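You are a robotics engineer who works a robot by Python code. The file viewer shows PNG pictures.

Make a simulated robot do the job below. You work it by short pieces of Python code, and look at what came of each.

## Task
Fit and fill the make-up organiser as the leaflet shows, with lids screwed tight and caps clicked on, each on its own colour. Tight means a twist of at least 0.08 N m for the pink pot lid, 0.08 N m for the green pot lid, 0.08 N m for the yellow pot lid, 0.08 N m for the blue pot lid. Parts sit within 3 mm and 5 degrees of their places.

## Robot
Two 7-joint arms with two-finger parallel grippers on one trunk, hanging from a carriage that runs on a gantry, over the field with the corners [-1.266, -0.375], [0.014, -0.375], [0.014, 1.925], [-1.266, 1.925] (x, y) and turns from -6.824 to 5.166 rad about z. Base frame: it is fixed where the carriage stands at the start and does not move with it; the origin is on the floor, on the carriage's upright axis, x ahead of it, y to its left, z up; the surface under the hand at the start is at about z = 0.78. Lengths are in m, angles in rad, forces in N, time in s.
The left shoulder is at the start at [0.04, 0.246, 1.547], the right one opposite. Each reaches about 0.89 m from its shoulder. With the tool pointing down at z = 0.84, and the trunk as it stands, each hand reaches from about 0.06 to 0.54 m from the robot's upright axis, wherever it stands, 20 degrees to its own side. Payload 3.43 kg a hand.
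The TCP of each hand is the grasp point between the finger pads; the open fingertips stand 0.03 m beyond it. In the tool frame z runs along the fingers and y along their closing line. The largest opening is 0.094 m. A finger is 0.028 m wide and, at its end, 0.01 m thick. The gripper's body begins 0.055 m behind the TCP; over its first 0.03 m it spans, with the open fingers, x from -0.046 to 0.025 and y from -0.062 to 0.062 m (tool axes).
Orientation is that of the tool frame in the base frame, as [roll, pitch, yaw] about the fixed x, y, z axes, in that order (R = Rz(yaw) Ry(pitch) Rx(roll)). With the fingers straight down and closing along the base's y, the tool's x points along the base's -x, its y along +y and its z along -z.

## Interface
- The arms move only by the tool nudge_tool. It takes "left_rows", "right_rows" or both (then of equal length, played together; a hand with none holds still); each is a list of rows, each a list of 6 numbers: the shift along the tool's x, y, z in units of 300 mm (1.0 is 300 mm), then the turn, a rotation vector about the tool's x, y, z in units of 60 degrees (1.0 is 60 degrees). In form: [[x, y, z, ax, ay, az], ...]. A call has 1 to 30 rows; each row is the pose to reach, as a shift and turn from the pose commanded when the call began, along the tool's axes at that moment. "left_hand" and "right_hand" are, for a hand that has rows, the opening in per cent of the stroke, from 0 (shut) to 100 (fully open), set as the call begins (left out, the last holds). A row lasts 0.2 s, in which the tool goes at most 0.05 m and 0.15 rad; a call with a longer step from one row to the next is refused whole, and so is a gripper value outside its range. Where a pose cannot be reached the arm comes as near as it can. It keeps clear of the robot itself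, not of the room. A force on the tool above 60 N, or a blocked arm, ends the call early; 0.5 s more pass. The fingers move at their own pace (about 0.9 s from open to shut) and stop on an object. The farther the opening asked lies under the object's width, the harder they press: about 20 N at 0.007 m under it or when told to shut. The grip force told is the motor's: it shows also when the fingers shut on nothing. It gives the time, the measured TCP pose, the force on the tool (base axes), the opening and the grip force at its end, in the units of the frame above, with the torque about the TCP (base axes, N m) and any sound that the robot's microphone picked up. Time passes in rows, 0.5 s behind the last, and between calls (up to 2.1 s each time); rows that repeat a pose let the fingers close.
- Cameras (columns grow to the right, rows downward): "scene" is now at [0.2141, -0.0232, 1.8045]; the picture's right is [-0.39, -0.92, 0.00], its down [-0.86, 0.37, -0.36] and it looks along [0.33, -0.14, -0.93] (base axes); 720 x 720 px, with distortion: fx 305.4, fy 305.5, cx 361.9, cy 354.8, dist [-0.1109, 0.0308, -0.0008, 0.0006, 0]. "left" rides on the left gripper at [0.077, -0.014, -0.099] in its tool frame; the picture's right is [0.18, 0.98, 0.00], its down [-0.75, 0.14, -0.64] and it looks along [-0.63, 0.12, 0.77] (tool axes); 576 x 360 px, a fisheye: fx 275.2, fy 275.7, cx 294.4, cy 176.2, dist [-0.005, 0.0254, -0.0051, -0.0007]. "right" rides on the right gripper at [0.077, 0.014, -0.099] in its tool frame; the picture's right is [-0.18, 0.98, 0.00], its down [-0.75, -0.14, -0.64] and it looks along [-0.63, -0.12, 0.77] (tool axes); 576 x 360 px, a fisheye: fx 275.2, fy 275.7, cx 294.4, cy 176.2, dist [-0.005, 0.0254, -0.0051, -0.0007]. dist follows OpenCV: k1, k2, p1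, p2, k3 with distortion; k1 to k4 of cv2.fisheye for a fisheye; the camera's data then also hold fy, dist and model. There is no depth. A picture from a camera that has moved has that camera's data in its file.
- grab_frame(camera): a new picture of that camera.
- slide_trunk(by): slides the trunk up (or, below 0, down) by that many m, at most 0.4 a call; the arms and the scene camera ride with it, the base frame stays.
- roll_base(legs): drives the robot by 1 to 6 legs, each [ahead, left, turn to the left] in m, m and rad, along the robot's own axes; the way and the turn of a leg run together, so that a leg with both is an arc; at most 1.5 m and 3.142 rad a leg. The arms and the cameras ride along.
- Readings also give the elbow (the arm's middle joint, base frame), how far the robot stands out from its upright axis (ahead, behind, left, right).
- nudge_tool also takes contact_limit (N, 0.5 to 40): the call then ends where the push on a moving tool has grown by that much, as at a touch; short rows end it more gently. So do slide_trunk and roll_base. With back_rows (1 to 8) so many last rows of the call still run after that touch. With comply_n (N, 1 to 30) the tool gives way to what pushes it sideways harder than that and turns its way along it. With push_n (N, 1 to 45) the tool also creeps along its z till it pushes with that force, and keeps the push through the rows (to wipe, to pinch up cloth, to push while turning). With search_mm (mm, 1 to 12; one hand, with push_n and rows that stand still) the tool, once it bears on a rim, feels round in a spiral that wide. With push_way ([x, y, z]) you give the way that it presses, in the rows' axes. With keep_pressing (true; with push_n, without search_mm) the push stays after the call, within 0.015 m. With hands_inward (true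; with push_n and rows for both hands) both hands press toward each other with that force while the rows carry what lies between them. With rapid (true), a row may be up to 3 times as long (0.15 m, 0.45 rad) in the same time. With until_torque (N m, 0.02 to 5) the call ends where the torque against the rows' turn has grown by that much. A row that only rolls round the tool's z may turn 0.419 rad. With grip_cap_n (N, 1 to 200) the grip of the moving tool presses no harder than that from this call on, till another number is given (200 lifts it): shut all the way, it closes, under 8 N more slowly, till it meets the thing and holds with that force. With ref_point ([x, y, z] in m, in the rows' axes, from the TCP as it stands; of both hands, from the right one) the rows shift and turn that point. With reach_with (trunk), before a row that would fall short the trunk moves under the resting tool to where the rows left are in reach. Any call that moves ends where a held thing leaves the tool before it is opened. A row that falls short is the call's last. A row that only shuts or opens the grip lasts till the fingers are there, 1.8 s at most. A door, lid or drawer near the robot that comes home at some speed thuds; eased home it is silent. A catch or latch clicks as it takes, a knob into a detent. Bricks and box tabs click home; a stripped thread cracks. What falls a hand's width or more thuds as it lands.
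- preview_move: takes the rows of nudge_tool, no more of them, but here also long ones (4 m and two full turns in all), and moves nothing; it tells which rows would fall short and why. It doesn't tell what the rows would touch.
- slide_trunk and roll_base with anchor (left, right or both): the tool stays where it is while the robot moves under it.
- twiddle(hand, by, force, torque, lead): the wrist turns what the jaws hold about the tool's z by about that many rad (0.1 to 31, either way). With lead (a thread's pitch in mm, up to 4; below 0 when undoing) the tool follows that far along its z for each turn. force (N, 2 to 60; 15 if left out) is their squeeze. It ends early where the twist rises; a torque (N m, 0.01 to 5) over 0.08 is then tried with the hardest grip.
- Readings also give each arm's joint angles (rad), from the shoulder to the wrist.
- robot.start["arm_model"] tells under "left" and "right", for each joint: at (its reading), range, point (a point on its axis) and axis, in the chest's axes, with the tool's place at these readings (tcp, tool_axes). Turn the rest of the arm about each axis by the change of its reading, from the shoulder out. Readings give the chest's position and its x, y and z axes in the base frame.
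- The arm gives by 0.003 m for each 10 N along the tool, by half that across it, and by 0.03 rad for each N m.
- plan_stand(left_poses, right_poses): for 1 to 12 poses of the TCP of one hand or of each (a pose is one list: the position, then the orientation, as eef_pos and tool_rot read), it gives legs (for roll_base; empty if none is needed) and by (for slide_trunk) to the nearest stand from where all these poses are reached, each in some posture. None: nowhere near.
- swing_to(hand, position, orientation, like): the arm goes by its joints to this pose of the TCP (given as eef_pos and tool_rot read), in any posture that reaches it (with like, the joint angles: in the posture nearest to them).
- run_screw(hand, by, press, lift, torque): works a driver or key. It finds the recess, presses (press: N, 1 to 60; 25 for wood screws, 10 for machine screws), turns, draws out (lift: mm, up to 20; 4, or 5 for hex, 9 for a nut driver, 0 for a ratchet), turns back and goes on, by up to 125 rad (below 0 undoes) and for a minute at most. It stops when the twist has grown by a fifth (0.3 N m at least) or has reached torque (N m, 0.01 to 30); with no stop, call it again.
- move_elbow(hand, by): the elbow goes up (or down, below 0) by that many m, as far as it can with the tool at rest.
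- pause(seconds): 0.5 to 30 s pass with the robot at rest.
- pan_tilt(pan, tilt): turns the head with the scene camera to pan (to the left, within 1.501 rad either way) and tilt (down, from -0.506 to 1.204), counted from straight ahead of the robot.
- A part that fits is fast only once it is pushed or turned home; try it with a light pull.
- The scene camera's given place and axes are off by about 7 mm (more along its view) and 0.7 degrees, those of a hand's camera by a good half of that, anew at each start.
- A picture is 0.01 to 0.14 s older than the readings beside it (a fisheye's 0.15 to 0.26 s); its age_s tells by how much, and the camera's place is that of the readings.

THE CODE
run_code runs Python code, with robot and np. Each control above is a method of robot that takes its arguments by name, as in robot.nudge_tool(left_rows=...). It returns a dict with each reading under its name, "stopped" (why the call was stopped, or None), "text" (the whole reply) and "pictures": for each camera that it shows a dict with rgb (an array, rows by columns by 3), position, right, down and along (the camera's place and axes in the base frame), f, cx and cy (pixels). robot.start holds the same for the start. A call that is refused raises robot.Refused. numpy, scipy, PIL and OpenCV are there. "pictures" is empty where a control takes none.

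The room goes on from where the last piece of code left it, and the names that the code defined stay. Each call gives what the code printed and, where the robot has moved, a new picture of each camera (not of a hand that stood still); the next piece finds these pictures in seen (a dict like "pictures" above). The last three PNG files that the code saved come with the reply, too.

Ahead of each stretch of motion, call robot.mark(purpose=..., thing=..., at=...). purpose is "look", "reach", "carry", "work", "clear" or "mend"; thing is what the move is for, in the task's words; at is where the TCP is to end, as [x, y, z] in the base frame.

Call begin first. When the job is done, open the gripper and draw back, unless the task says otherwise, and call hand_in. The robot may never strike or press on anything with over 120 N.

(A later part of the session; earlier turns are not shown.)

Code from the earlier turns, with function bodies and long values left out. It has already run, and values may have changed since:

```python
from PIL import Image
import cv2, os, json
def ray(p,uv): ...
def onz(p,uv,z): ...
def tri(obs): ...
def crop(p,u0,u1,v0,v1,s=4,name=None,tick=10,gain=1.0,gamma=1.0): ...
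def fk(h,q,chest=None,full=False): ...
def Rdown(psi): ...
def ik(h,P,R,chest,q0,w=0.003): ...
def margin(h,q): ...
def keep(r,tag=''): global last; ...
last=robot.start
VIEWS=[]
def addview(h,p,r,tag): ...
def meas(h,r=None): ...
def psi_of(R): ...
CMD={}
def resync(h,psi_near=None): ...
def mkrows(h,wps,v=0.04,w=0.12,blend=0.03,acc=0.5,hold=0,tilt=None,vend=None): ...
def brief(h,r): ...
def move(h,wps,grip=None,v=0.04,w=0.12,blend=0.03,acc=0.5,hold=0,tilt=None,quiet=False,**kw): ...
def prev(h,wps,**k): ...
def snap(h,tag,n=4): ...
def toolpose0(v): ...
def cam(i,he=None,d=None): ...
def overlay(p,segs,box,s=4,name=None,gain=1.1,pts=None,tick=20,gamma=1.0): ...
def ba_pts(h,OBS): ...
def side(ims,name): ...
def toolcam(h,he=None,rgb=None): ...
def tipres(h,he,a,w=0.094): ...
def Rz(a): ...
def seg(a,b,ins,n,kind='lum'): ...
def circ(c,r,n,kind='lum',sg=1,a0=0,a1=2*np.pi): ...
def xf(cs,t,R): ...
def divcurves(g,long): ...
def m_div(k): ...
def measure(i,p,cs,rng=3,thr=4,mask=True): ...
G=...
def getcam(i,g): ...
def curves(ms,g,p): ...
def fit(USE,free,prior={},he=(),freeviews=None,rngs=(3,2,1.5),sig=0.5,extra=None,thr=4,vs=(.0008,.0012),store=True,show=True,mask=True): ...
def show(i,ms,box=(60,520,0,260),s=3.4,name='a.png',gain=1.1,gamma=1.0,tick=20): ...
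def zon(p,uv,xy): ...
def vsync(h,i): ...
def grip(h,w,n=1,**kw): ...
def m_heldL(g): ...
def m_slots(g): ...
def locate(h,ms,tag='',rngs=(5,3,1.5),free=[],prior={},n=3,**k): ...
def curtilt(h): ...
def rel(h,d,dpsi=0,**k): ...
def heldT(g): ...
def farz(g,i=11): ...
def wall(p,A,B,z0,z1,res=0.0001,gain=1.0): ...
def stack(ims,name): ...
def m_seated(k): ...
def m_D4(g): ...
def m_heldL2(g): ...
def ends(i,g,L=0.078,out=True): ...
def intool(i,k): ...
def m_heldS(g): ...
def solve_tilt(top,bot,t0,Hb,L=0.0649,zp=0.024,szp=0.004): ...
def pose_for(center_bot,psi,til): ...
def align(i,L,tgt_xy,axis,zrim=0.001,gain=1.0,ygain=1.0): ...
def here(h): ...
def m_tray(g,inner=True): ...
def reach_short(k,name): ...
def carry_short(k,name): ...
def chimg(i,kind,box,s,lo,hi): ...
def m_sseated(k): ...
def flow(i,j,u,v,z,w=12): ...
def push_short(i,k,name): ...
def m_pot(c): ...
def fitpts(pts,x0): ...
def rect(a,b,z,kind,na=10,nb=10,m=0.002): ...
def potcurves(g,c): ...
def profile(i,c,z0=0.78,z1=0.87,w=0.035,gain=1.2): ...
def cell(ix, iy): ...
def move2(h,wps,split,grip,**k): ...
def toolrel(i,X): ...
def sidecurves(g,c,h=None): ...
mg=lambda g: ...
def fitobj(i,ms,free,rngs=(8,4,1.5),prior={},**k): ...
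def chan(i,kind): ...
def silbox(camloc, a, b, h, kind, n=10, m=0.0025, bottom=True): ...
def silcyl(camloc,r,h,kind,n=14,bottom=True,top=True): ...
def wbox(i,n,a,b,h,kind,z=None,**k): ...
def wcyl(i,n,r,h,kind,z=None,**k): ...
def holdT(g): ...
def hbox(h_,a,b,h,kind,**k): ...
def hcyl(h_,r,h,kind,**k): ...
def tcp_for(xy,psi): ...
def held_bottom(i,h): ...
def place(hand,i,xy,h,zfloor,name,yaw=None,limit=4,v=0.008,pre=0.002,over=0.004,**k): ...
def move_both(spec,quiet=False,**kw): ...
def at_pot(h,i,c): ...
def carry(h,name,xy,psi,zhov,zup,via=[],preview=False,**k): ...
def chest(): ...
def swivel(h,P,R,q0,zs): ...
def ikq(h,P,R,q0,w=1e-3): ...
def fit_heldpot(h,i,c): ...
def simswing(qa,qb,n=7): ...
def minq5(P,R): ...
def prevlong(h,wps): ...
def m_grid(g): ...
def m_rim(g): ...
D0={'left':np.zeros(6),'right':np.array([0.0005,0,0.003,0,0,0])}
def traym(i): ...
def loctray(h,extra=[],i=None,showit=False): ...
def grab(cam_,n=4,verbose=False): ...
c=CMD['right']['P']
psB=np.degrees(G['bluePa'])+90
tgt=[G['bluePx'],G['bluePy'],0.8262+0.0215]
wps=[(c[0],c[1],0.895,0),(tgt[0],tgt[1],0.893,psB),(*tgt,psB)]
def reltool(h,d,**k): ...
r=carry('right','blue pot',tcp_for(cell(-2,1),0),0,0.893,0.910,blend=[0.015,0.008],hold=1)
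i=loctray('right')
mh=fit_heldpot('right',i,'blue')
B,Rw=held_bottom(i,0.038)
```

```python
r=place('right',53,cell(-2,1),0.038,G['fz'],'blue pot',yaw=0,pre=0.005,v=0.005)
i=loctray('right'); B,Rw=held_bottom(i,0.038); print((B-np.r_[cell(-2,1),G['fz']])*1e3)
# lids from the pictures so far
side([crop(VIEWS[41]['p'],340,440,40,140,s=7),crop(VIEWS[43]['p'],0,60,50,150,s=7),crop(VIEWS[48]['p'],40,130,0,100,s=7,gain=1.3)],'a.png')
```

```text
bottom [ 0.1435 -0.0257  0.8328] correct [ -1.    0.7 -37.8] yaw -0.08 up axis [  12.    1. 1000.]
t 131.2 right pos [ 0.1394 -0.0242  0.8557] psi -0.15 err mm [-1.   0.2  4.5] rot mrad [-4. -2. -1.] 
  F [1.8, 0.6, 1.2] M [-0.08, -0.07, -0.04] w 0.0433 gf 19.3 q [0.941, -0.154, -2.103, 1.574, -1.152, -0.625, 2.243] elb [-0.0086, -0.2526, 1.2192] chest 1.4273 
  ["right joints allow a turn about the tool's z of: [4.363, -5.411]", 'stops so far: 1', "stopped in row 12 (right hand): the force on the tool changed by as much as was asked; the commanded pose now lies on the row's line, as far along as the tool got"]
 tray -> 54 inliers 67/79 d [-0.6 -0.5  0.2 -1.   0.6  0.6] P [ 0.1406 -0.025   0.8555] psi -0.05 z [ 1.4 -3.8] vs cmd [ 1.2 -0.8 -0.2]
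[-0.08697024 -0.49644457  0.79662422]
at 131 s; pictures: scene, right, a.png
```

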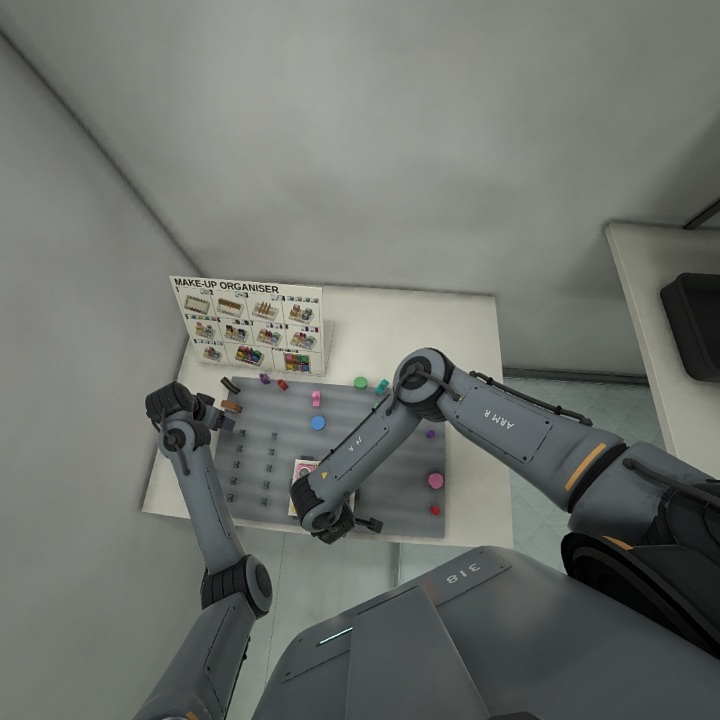

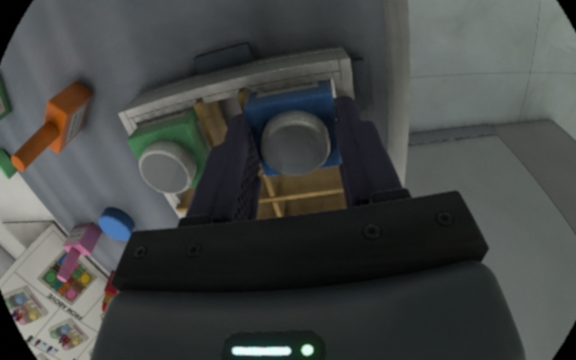

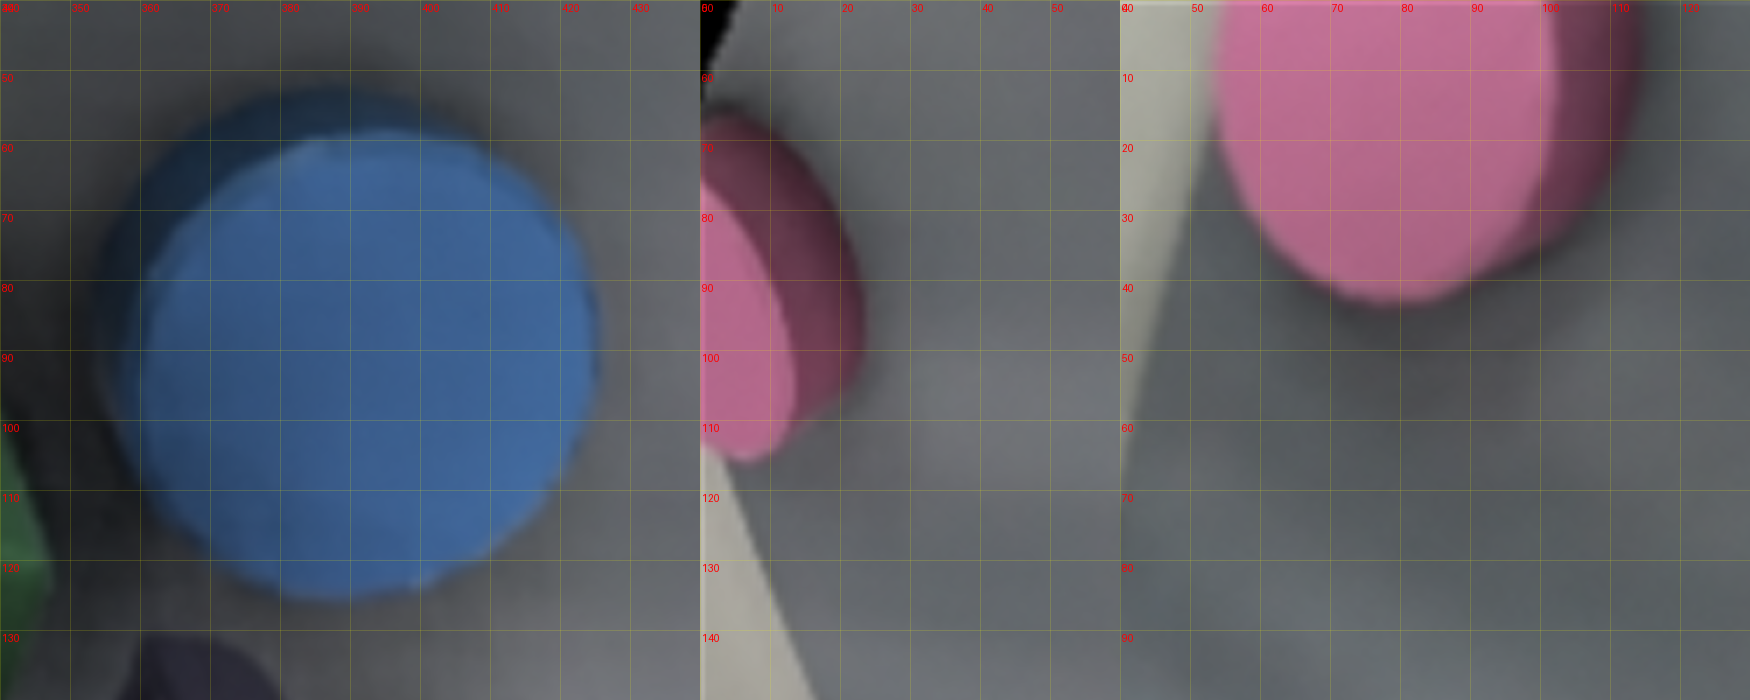

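```python
G.update(lr=0.021,lh=0.013,blueLx=0.2315,blueLy=-0.2415,blueLz=0.800)
U={k:[wcyl(k,'blueL','lr','lh','n:blue')] for k in (4,17,19,47,50,54)}
g=fit(U,['blueLx','blueLy','blueLz','lr','lh'],freeviews=[],rngs=(6,3,1.5),thr=2)
ims=[show(50,U[50],box=(70,150,90,170),s=5,name=None)]
for c,obs in (('green',[(2,(260,77)),(4,(248,111))]),('yellow',[(5,(367,155)),(3,(349,105))]),('pink',[(42,(26,85)),(21,(17,154))])):
    X=np.mean([onz(cam(k),np.array(u,float),G['blueLz']) for k,u in obs],0); n=c+'L'; G.update({n+'x':X[0],n+'y':X[1],n+'z':G['blueLz']})
    ks=[k for k,u in obs]+({'pink':[48],'yellow':[48],'green':[]}[c])
    U={k:[wcyl(k,n,'lr','lh','n:'+c)] for k in ks}
    g=fit(U,[n+'x',n+'y',n+'z'],{n+'z':(G['blueLz'],0.002)},freeviews=[],rngs=(6,3,1.5),thr=2)
    k,u=obs[-1] if c=='green' else obs[0]; ims.append(show(k,U[k],box=(u[0]-40,u[0]+40,u[1]-40,u[1]+40),s=5,name=None))
side(ims,'a.png')
side([profile(19,[G['blueLx'],G['blueLy']],0.775,0.83),profile(54,[G['blueLx'],G['blueLy']],0.775,0.83)],'b.png')
```

```text
blueLx 231.89(0.10) blueLy -241.38(0.14) blueLz 802.21(0.17) lr 19.81(0.07) lh 13.65(0.20)
 view 4 n 44 mad 0.25 d 
 view 17 n 42 mad 0.21 d 
 view 19 n 34 mad 0.21 d 
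 view 47 n 41 mad 0.21 d 
 view 50 n 44 mad 0.18 d 
 view 54 n 24 mad 0.15 d 
greenLx 118.85(0.19) greenLy -373.09(0.53) greenLz 799.09(1.42)
 view 2 n 44 mad 0.18 d 
 view 4 n 40 mad 0.36 d 
yellowLx -43.19(0.14) yellowLy -340.54(0.21) yellowLz 799.75(0.25)
 view 5 n 40 mad 0.17 d 
 view 3 n 44 mad 0.36 d 
 view 48 n 22 mad 0.17 d 
pinkLx -107.38(0.20) pinkLy -109.52(0.16) pinkLz 802.03(0.21)
 view 42 n 44 mad 0.27 d 
 view 21 n 40 mad 0.18 d 
 view 48 n 25 mad 0.17 d
at 131 s; pictures: a.png, b.png
```

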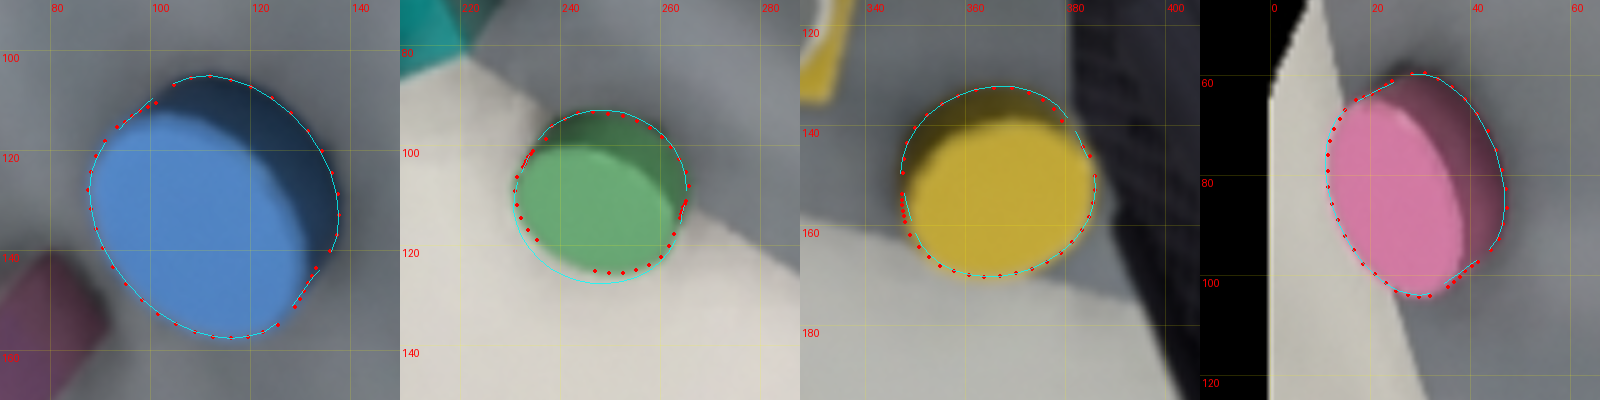

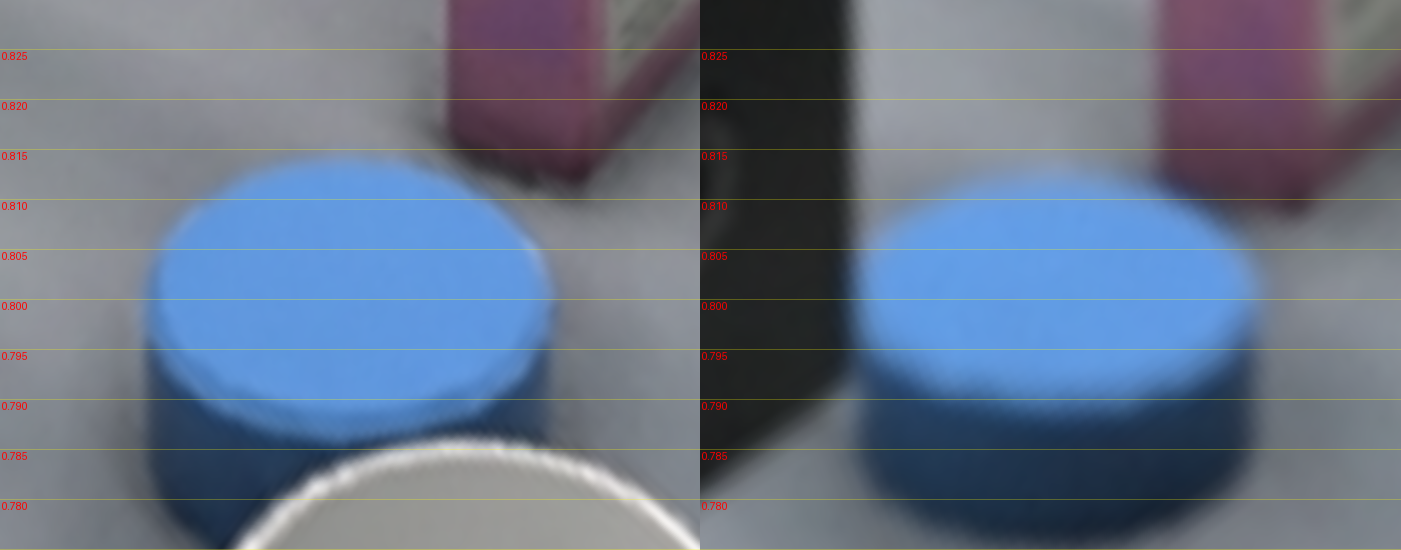

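```python
ps=grab('scene',2)
Image.fromarray(ps['rgb'].astype(np.uint8)).resize((1440,1440),Image.LANCZOS).save('a.png')
Image.fromarray(cam(54)['rgb'].astype(np.uint8)).resize((1440,900),Image.LANCZOS).save('b.png')
print(last['text'])
```

```text
t: 131.2
left_eef_pos: [0.4753, -0.2046, 0.9304]
left_tool_rot: [-3.14, -0.002, 1.39]
left_ft_force: [0.4, -0.3, -0.7]
left_moment: [-0.02, -0.02, -0.02]
left_grip_width: 0.0664
left_finger_force: 0.1
left_joint angles: [0.138, 0.019, 0.068, 1.587, 0.059, -1.728, -0.784]
left_elbow: [0.2829, 0.0999, 1.0972]
right_eef_pos: [0.1394, -0.0242, 0.8557]
right_tool_rot: [-3.138, 0.002, 3.139]
right_ft_force: [1.8, 0.6, 1.2]
right_moment: [-0.08, -0.07, -0.04]
right_grip_width: 0.0433
right_finger_force: 19.3
right_joint angles: [0.941, -0.154, -2.103, 1.574, -1.152, -0.625, 2.243]
right_elbow: [-0.0086, -0.2526, 1.2192]
right joints allow a turn about the tool's z of: [4.363, -5.411]
trunk travel left (down, up): [-0.581, 0.2]
robot x, y, heading: [0.0026, 0.0878, -1.095]
stands out: [0.527, 0.094, 0.34, 0.311]
chest position: [0.003, 0.0876, 1.4273]
chest axes: [[0.4592, -0.8884, 0.0001], [0.8884, 0.4592, 0.0003], [-0.0003, 0.0, 1.0]]
head pan, tilt: [-0.405, 1.201]
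stops so far: 1
stopped in row 12 (right hand): the force on the tool changed by as much as was asked; the commanded pose now lies on the row's line, as far along as the tool got
at 131 s; pictures: a.png, b.png
```

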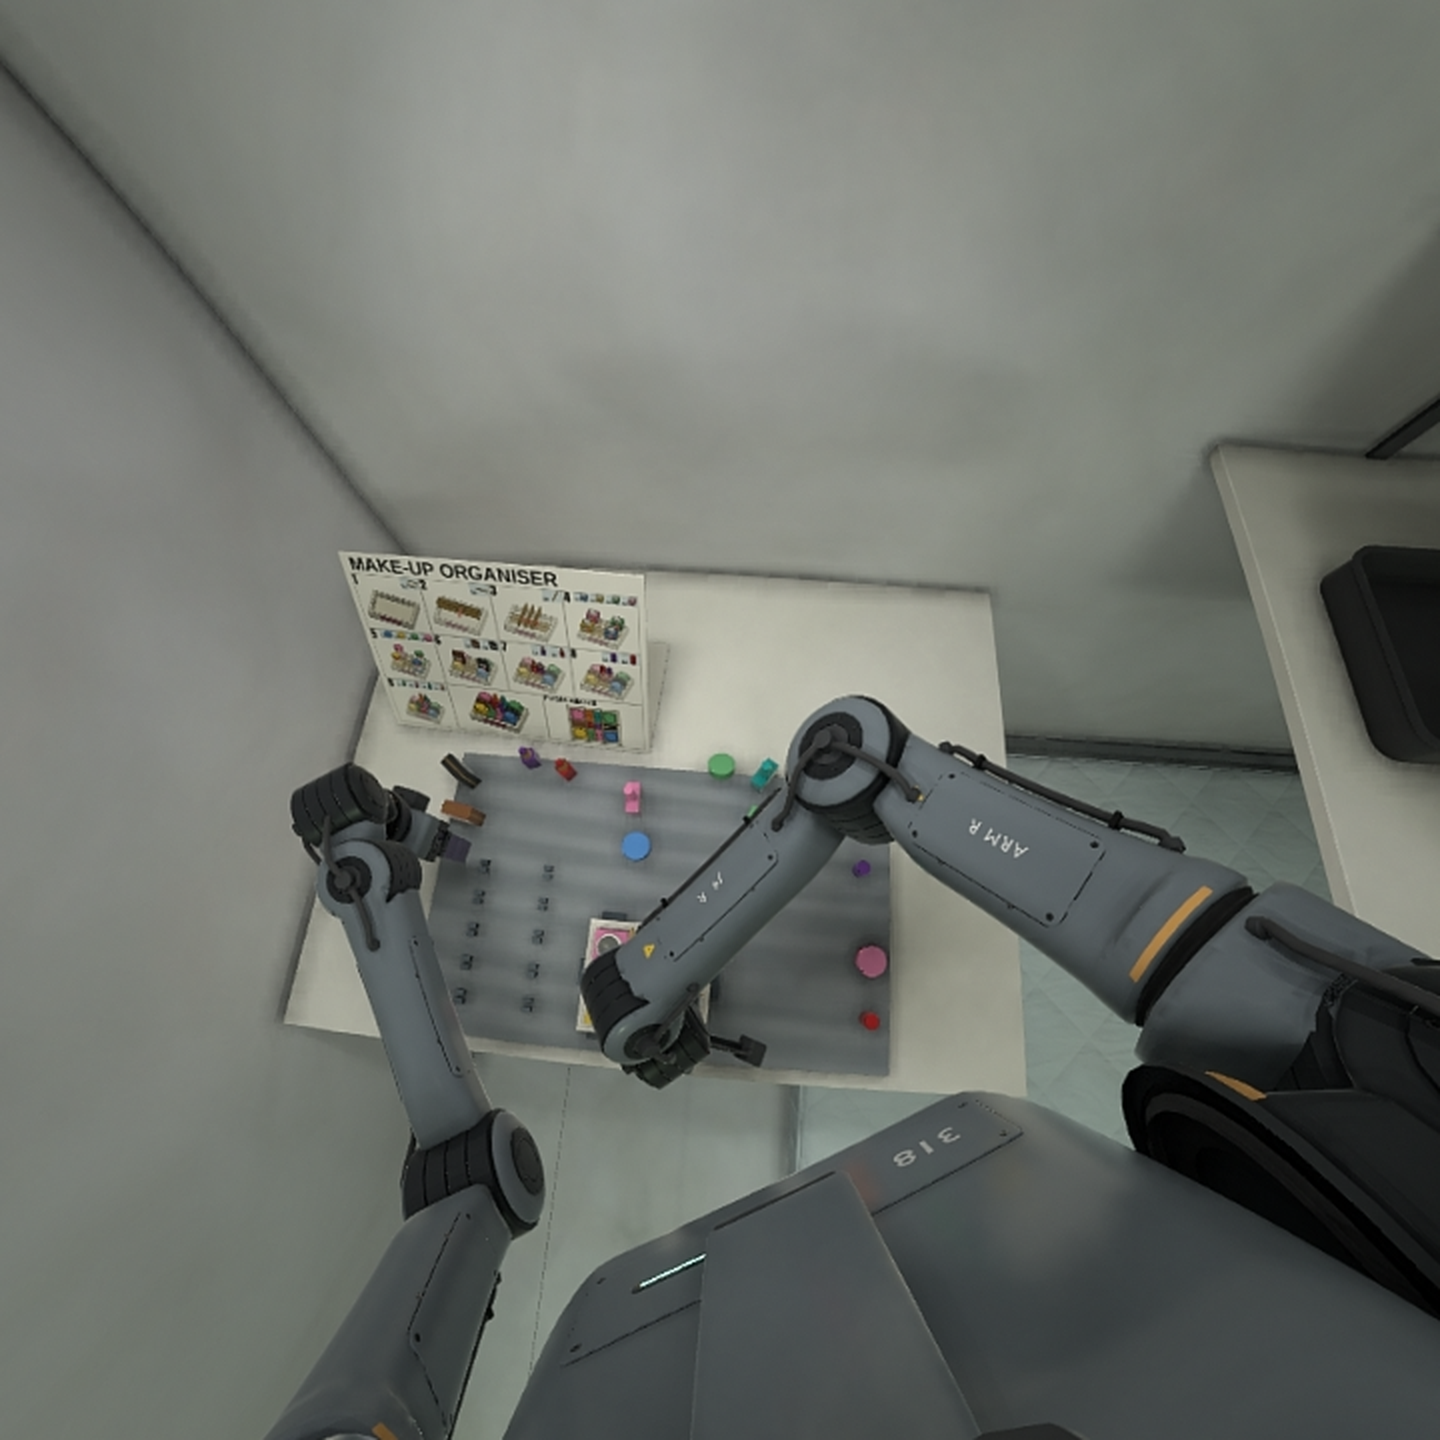

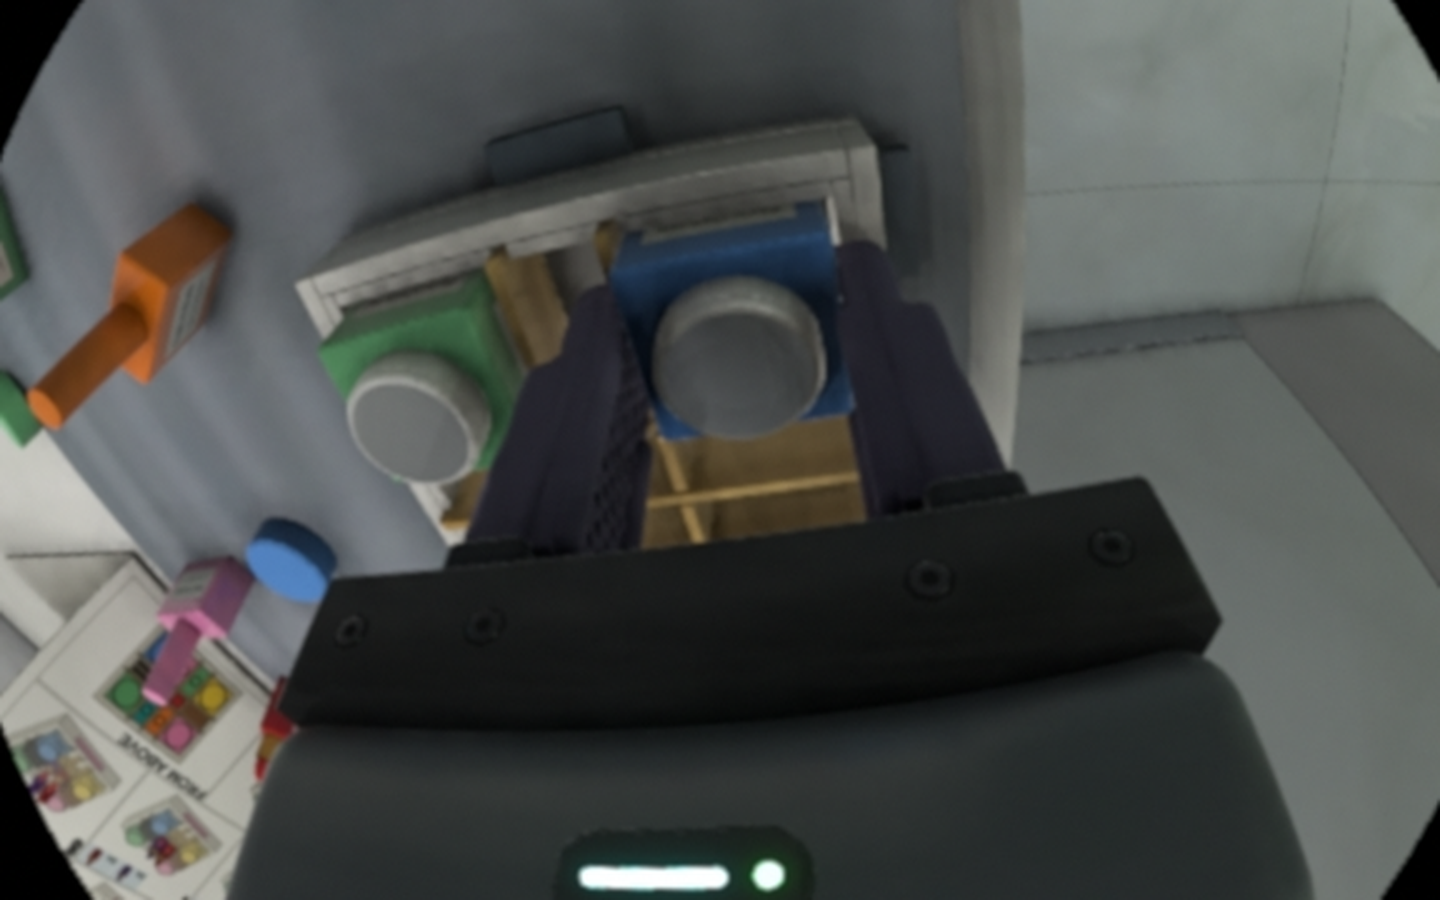

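```python
vsync('right',54)
c=CMD['right']['P']
bl=(G['blueLx'],G['blueLy'])
prevlong('right',[(c[0],c[1],0.895,0),(bl[0],bl[1],0.895,130),(bl[0],bl[1],0.82,130),(bl[0],bl[1],0.9,130),(c[0],c[1],0.9,265),(c[0],c[1],0.87,265),(c[0],c[1],0.87,130),(c[0],c[1],0.87,0),(c[0],c[1],0.87,-45),(c[0],c[1],0.87,-90)])
for j in robot.start['arm_model']['right']['joints'] if isinstance(robot.start['arm_model']['right'],dict) and 'joints' in robot.start['arm_model']['right'] else [robot.start['arm_model']['right']]: print(j)
```

```text
vsync [ 1.2 -0.8 -0.2] [-0.2  0.6  1.7]
right hand would fall short: row 10 (row 10: joint 5, 7 at its end (1 is at the shoulder); short by 0.002 m and 0.524 rad; another posture of the arm reaches the last pose; with reach_with the robot looks for a place from which the rows are in reach)
{'at': [0.15167, 1.03742, -0.7737, 2.08881, -1.33238, -0.7456, 2.2499], 'range': [[-1.15192, 2.96706], [-0.40143, 2.56563], [-2.56563, 2.56563], [0.03491, 2.51327], [-1.46608, 1.46608], [-2.00713, 2.00713], [-3.00197, 3.00197]], 'point': [[0.04, -0.1732, 0.0], [0.04, -0.2462, 0.0], [0.0478, -0.3337, -0.0511], [0.091, -0.5268, -0.1855], [0.2909, -0.3367, -0.2559], [0.2576, -0.2955, -0.3134], [0.2576, -0.2955, -0.3684]], 'axis': [[0.0, -1.0, 0.0], [-0.9885, 0.0, -0.1511], [0.0768, -0.8611, -0.5026], [0.5977, -0.3637, 0.7145], [0.4619, -0.5723, -0.6776], [0.778, 0.6283, -0.0004], [0.0004, -0.0011, -1.0]], 'slides': [False, False, False, False, False, False, False], 'tcp': [0.2577, -0.2957, -0.5034], 'tool_axes': [[-1.0, -0.0003, -0.0004], [-0.0003, 1.0, -0.0011], [0.0004, -0.0011, -1.0]]}
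at 131 s; pictures: scene
```

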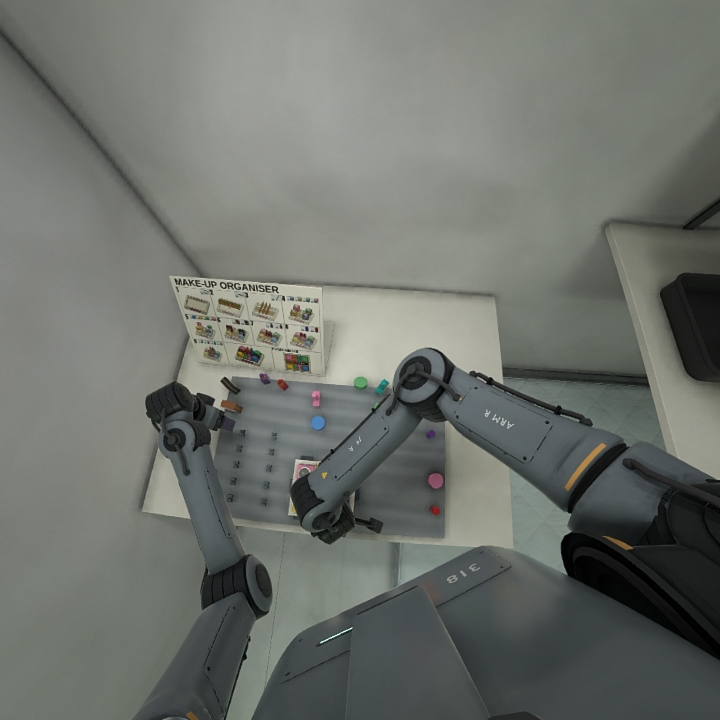

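```python
c=CMD['right']['P'].copy()
robot.mark(purpose='clear',thing='blue pot',at=[c[0],c[1],0.89])
grip('right',0.060)
robot.mark(purpose='reach',thing='blue pot lid',at=[bl[0],bl[1],0.845])
move('right',[(c[0],c[1],0.875,0),(c[0]+0.01,c[1]-0.02,0.9,15),(bl[0],bl[1],0.895,120),(bl[0],bl[1],0.848,130)],v=0.04,w=0.145,blend=[0.008,0.02,0.025],acc=0.5,hold=1)
i=snap('right','blue lid hover',3); print(i)
ms=[wcyl(i,'blueL','lr','lh','n:blue')]
fitobj(i,ms,['blueLx','blueLy','blueLz'],prior={'blueLz':(0.8015,0.002)},thr=2)
show(i,ms)
```

```text
t 132.0 right pos [ 0.1388 -0.0249  0.8561] psi -0.15 err mm [-1.8  0.1  0.6] rot mrad [ 0. -1. -2.] 
  F [-0.6, 0.8, -0.7] M [0.04, -0.01, 0.01] w 0.0605 gf 0.1 q [0.941, -0.154, -2.105, 1.576, -1.152, -0.628, 2.244] elb [-0.0086, -0.2526, 1.2192] chest 1.4273 
  ["right joints allow a turn about the tool's z of: [4.363, -5.411]", 'stops so far: 1']
t 136.2 right pos [ 0.2316 -0.2411  0.8473] psi 129.92 err mm [-0.3  0.3 -0.7] rot mrad [ 3.  4. -1.] 
  F [-0.5, -0.1, -0.7] M [0.02, 0.04, 0.03] w 0.0605 gf 0.0 q [1.166, -0.147, -2.135, 1.079, -0.955, -0.129, -0.492] elb [0.0066, -0.2908, 1.2806] chest 1.4258 
  ["right joints allow a turn about the tool's z of: [5.76, -2.793]", 'stops so far: 1']
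55
blueLx 231.98(0.12) blueLy -241.57(0.21) blueLz 800.01(0.46)
 view 55 n 43 mad 0.21 d
at 136 s; pictures: scene, right, a.png
```

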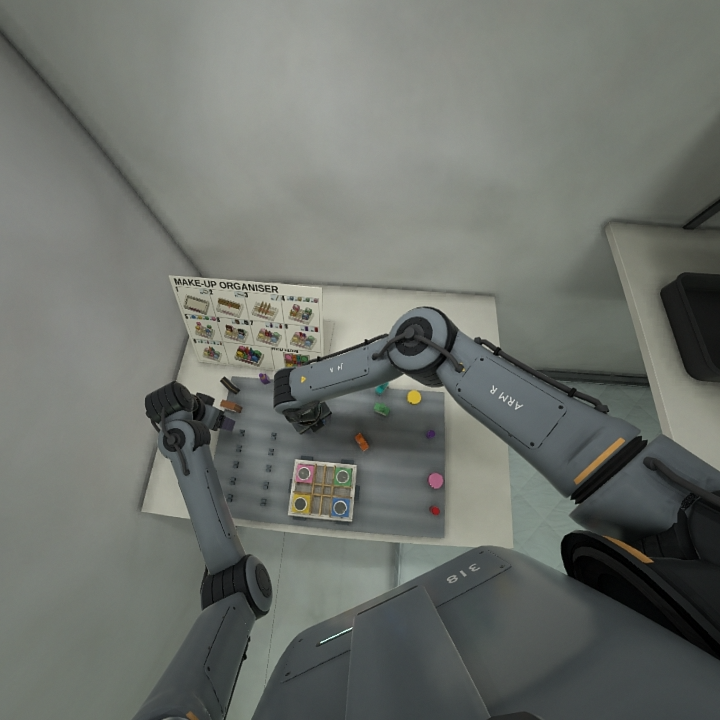

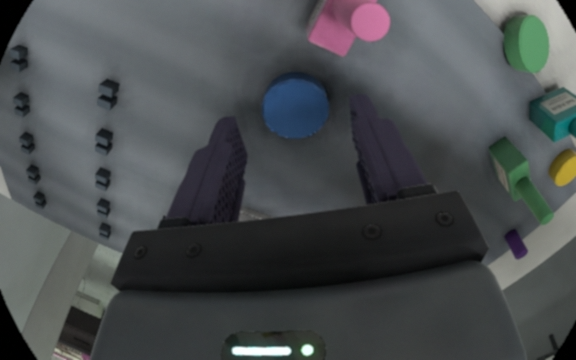

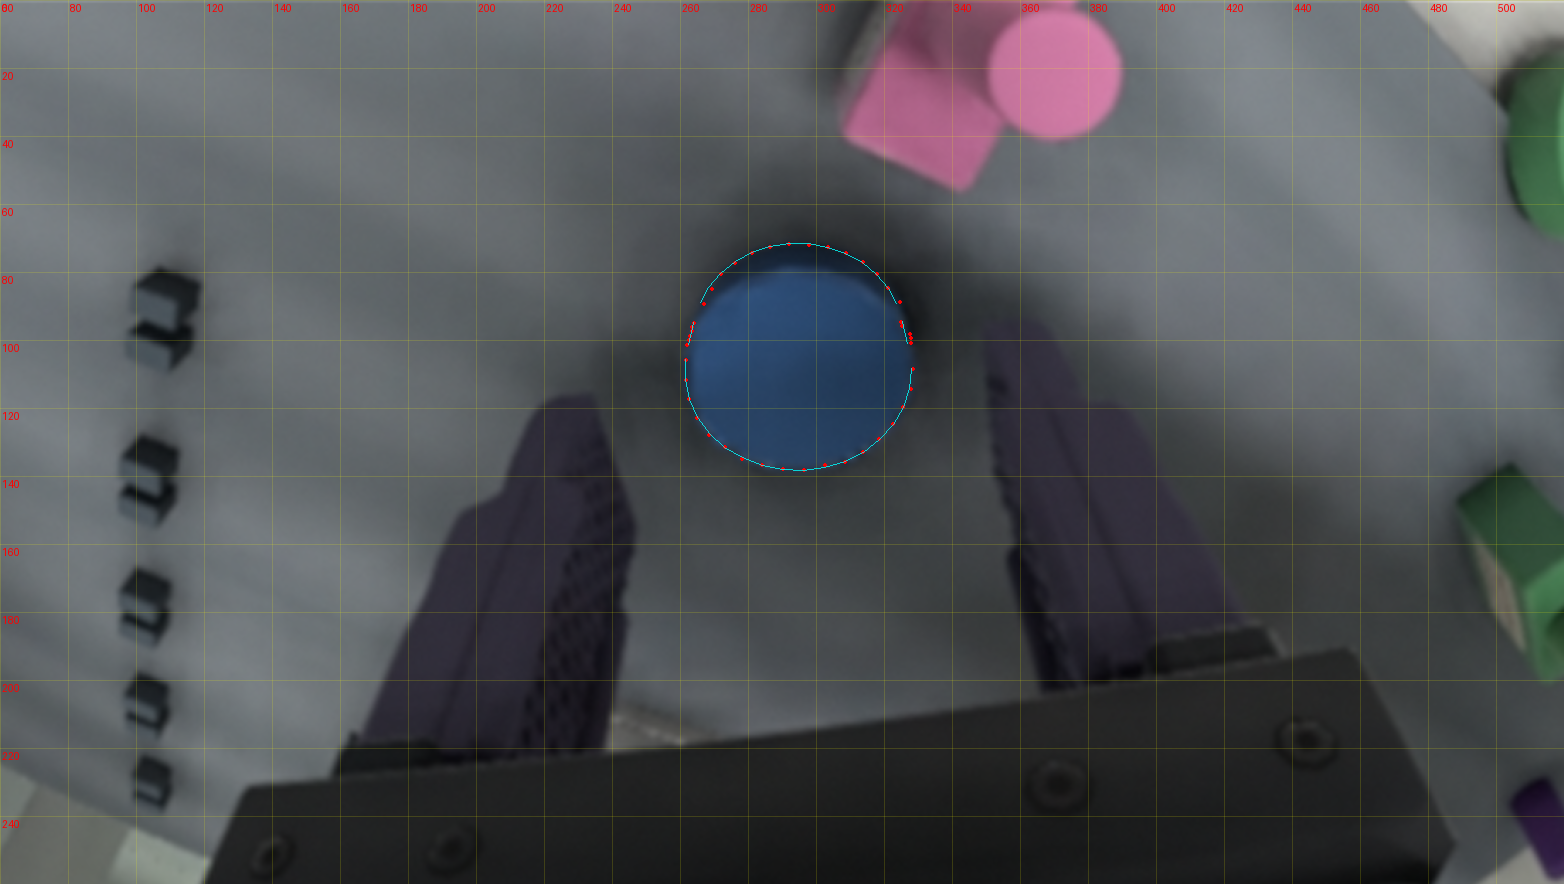

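```python
def pickat(h,i,n,depth,name,w=0.0,lim=5,**k):
    # depth: how far the fingertips go below the thing's top
    p=cam(i); tgt=np.array([G[n+'x'],G[n+'y'],G[n+'z']-depth+0.03]); tgt[:2]-=p['R'][:2,2]*0.02
    e=tgt-p['P']; print('correct',np.round(e*1e3,1)); c=CMD[h]
    robot.mark(purpose='reach',thing=name,at=list(c['P']+e))
    return move(h,[(*(c['P']+[e[0],e[1],e[2]*0.35]),c['psi']),(*(c['P']+e),c['psi'])],v=0.015,acc=0.5,blend=0.003,contact_limit=lim,**k)
r=pickat('right',55,'blueL',0.0105,'blue pot lid')
if not r['stopped']:
    grip('right',0.0)
    i=snap('right','blue lid gripped',3); print(i)
    G.update(hx=0,hy=0,hz=0.0195,ha=0,hp=0,hr=0)
    ms=[hcyl('right',G['lr'],G['lh'],'n:blue')]
    fitobj(i,ms,['hx','hy','hz'],prior={'hz':(0.0195,0.002)},thr=2)
    show(i,ms,box=(200,400,50,200),s=7)
```

```text
correct [  0.9  -1.4 -27.2]
t 137.8 right pos [ 0.2334 -0.2431  0.8177] psi 129.81 err mm [ 0.7 -0.4 -3.1] rot mrad [ 3.  4. -3.] 
  F [-0.2, -0.6, 0.2] M [0.01, -0.03, -0.01] w 0.0605 gf 0.0 q [1.077, -0.171, -2.108, 0.939, -0.941, -0.147, -0.593] elb [0.0092, -0.2729, 1.2558] chest 1.4262 
  ["right joints allow a turn about the tool's z of: [5.585, -2.793]", 'stops so far: 1']
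t 138.9 right pos [ 0.2328 -0.2426  0.8189] psi 129.92 err mm [ 0.1  0.1 -1.9] rot mrad [ 3.  4. -1.] 
  F [0.3, 0.9, 0.4] M [0.03, 0.01, -0.01] w 0.0402 gf 19.6 q [1.077, -0.169, -2.108, 0.941, -0.941, -0.147, -0.593] elb [0.0064, -0.2726, 1.2562] chest 1.4262 
  ["right joints allow a turn about the tool's z of: [5.585, -2.793]", 'stops so far: 1']
56
hx -1.93(0.24) hy -0.18(0.13) hz 16.69(0.40)
 view 56 n 33 mad 0.28 d
at 139 s; pictures: scene, right, a.png
```

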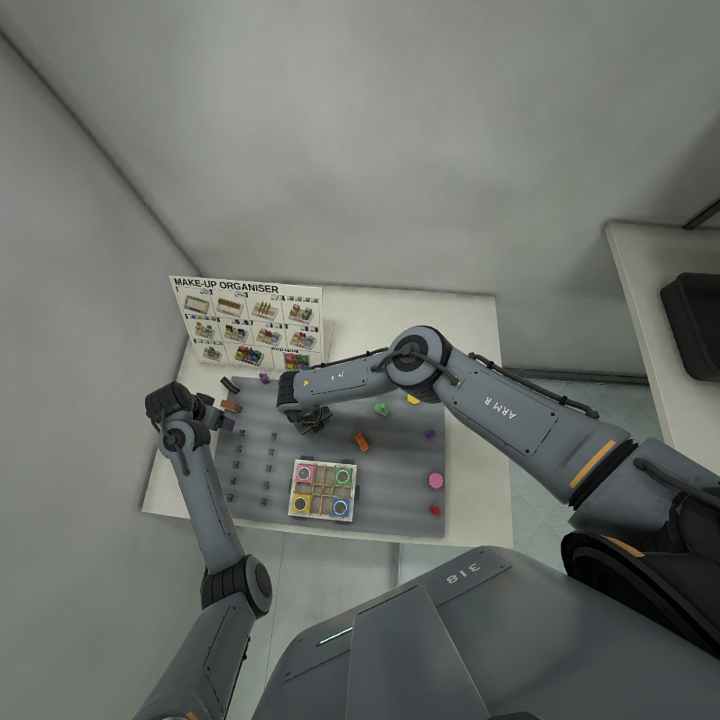

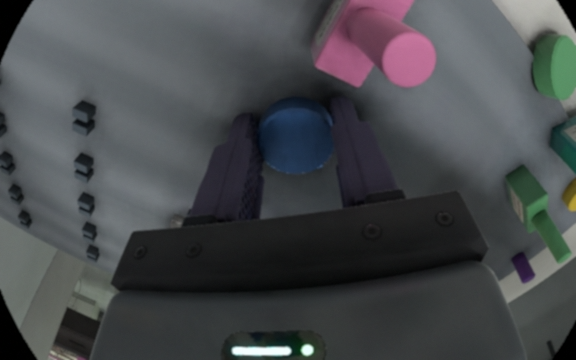

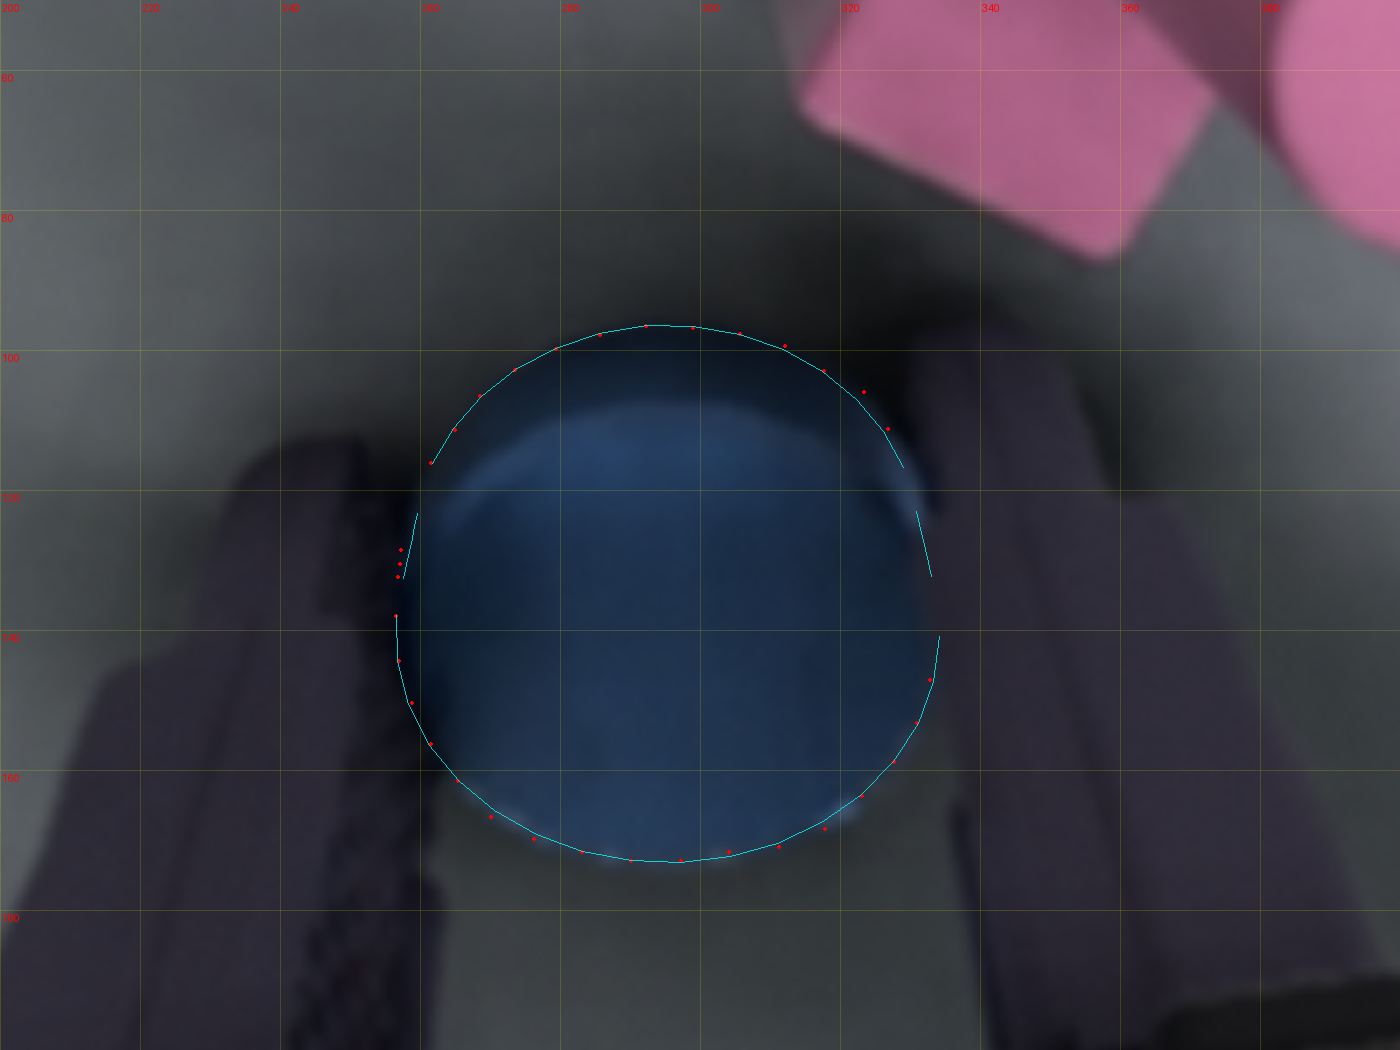

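```python
G.update(hx=-0.003,hy=-0.0002,hz=0.0185)
xy=tcp_for(cell(-2,1),265); print(cell(-2,1),xy)
c=CMD['right']['P']
wps=[(c[0],c[1],0.87,135),(c[0]-0.01,c[1]+0.03,0.905,150),(xy[0],xy[1],0.905,258),(xy[0],xy[1],0.888,265)]
kw=dict(v=0.04,w=0.145,blend=[0.02,0.02,0.012],acc=0.5,hold=1)
prev('right',wps,**kw)
robot.mark(purpose='carry',thing='blue pot lid',at=[xy[0],xy[1],0.888])
move('right',wps,**kw)
i=loctray('right',showit=True)
```

```text
[ 0.14251894 -0.02503475] [ 0.14297965 -0.0220636 ]
20 every row is in reach
t 143.2 right pos [ 0.1433 -0.0224  0.8868] psi -95.09 err mm [ 0.3 -0.3 -1.2] rot mrad [ 2.  3. -2.] 
  F [0.2, -0.3, 0.4] M [0.0, 0.03, -0.03] w 0.0402 gf 20.0 q [1.051, -0.208, -2.126, 1.667, -1.185, -0.545, -2.236] elb [0.0166, -0.2611, 1.2506] chest 1.428 
  ["right joints allow a turn about the tool's z of: [5.411, -0.873]", 'stops so far: 1']
 tray -> 57 inliers 120/145 d [ 1.4 -0.3  0.6 -1.3  1.1  1. ] P [ 0.144  -0.0226  0.8877] psi -95.03 z [-3.9  1.1] vs cmd [ 1.  -0.5 -0.3]
at 143 s; pictures: scene, right, a.png
```

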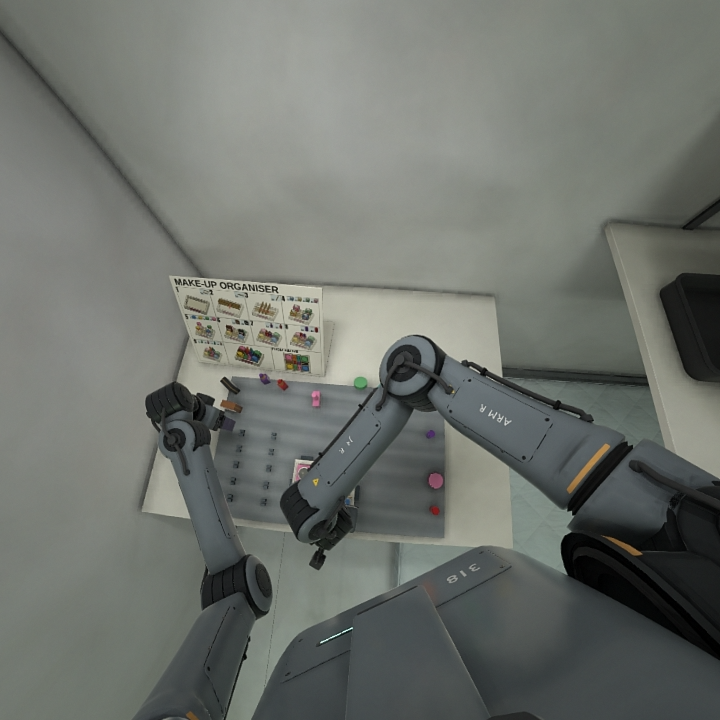

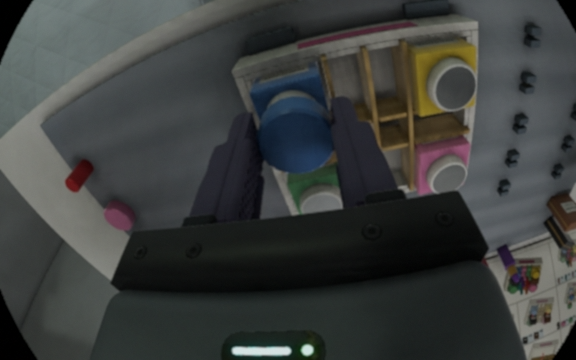

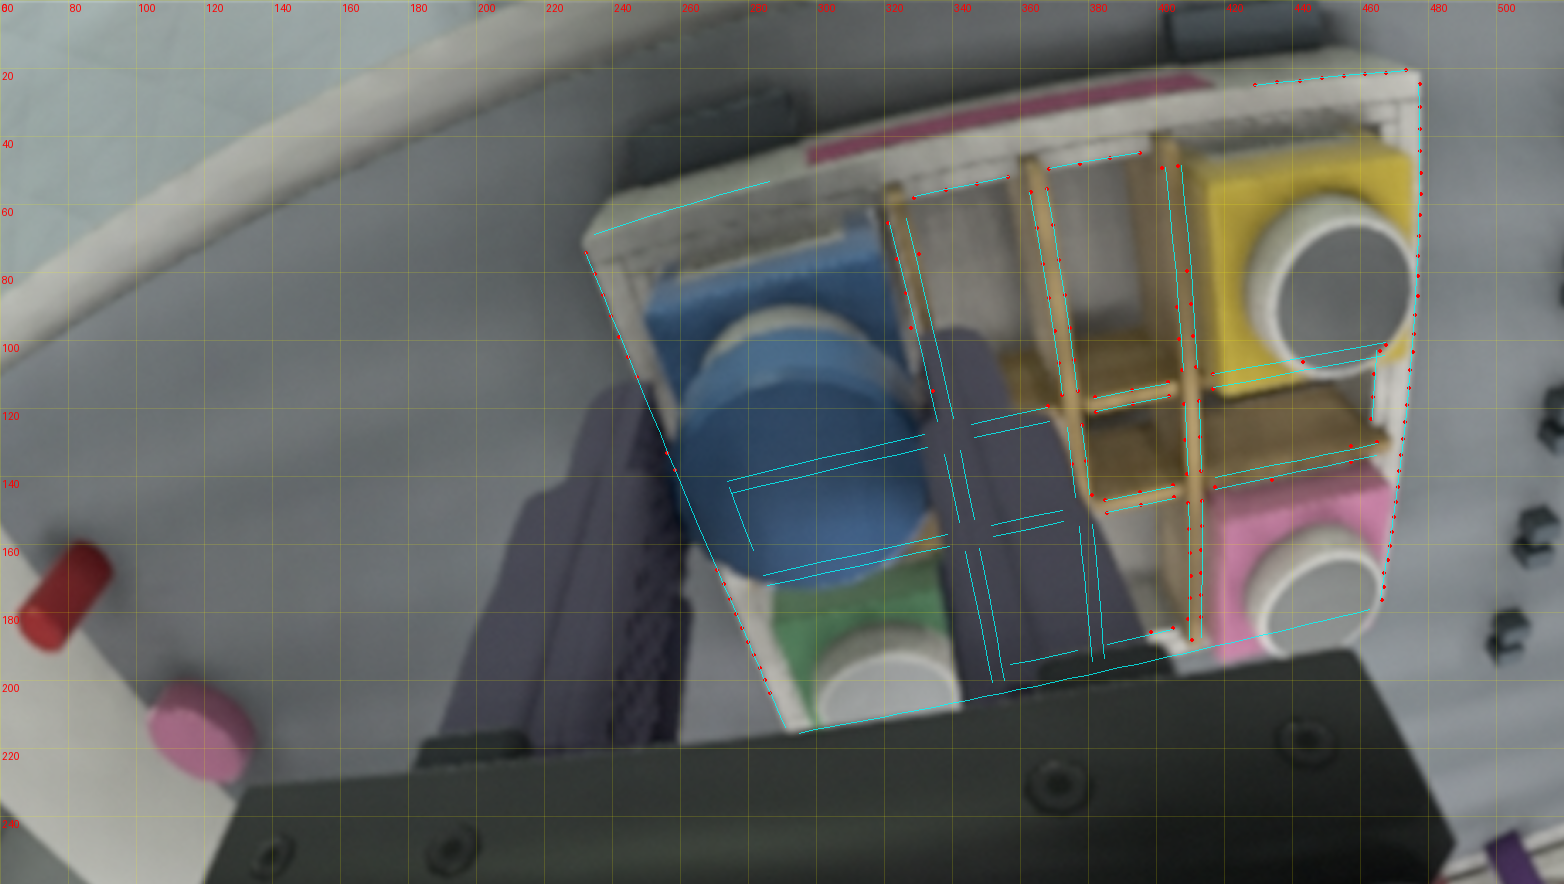

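```python
crop(cam(57),220,360,60,200,s=9,tick=10,gain=1.3).save('a.png')
```

```text
at 143 s; pictures: a.png
```

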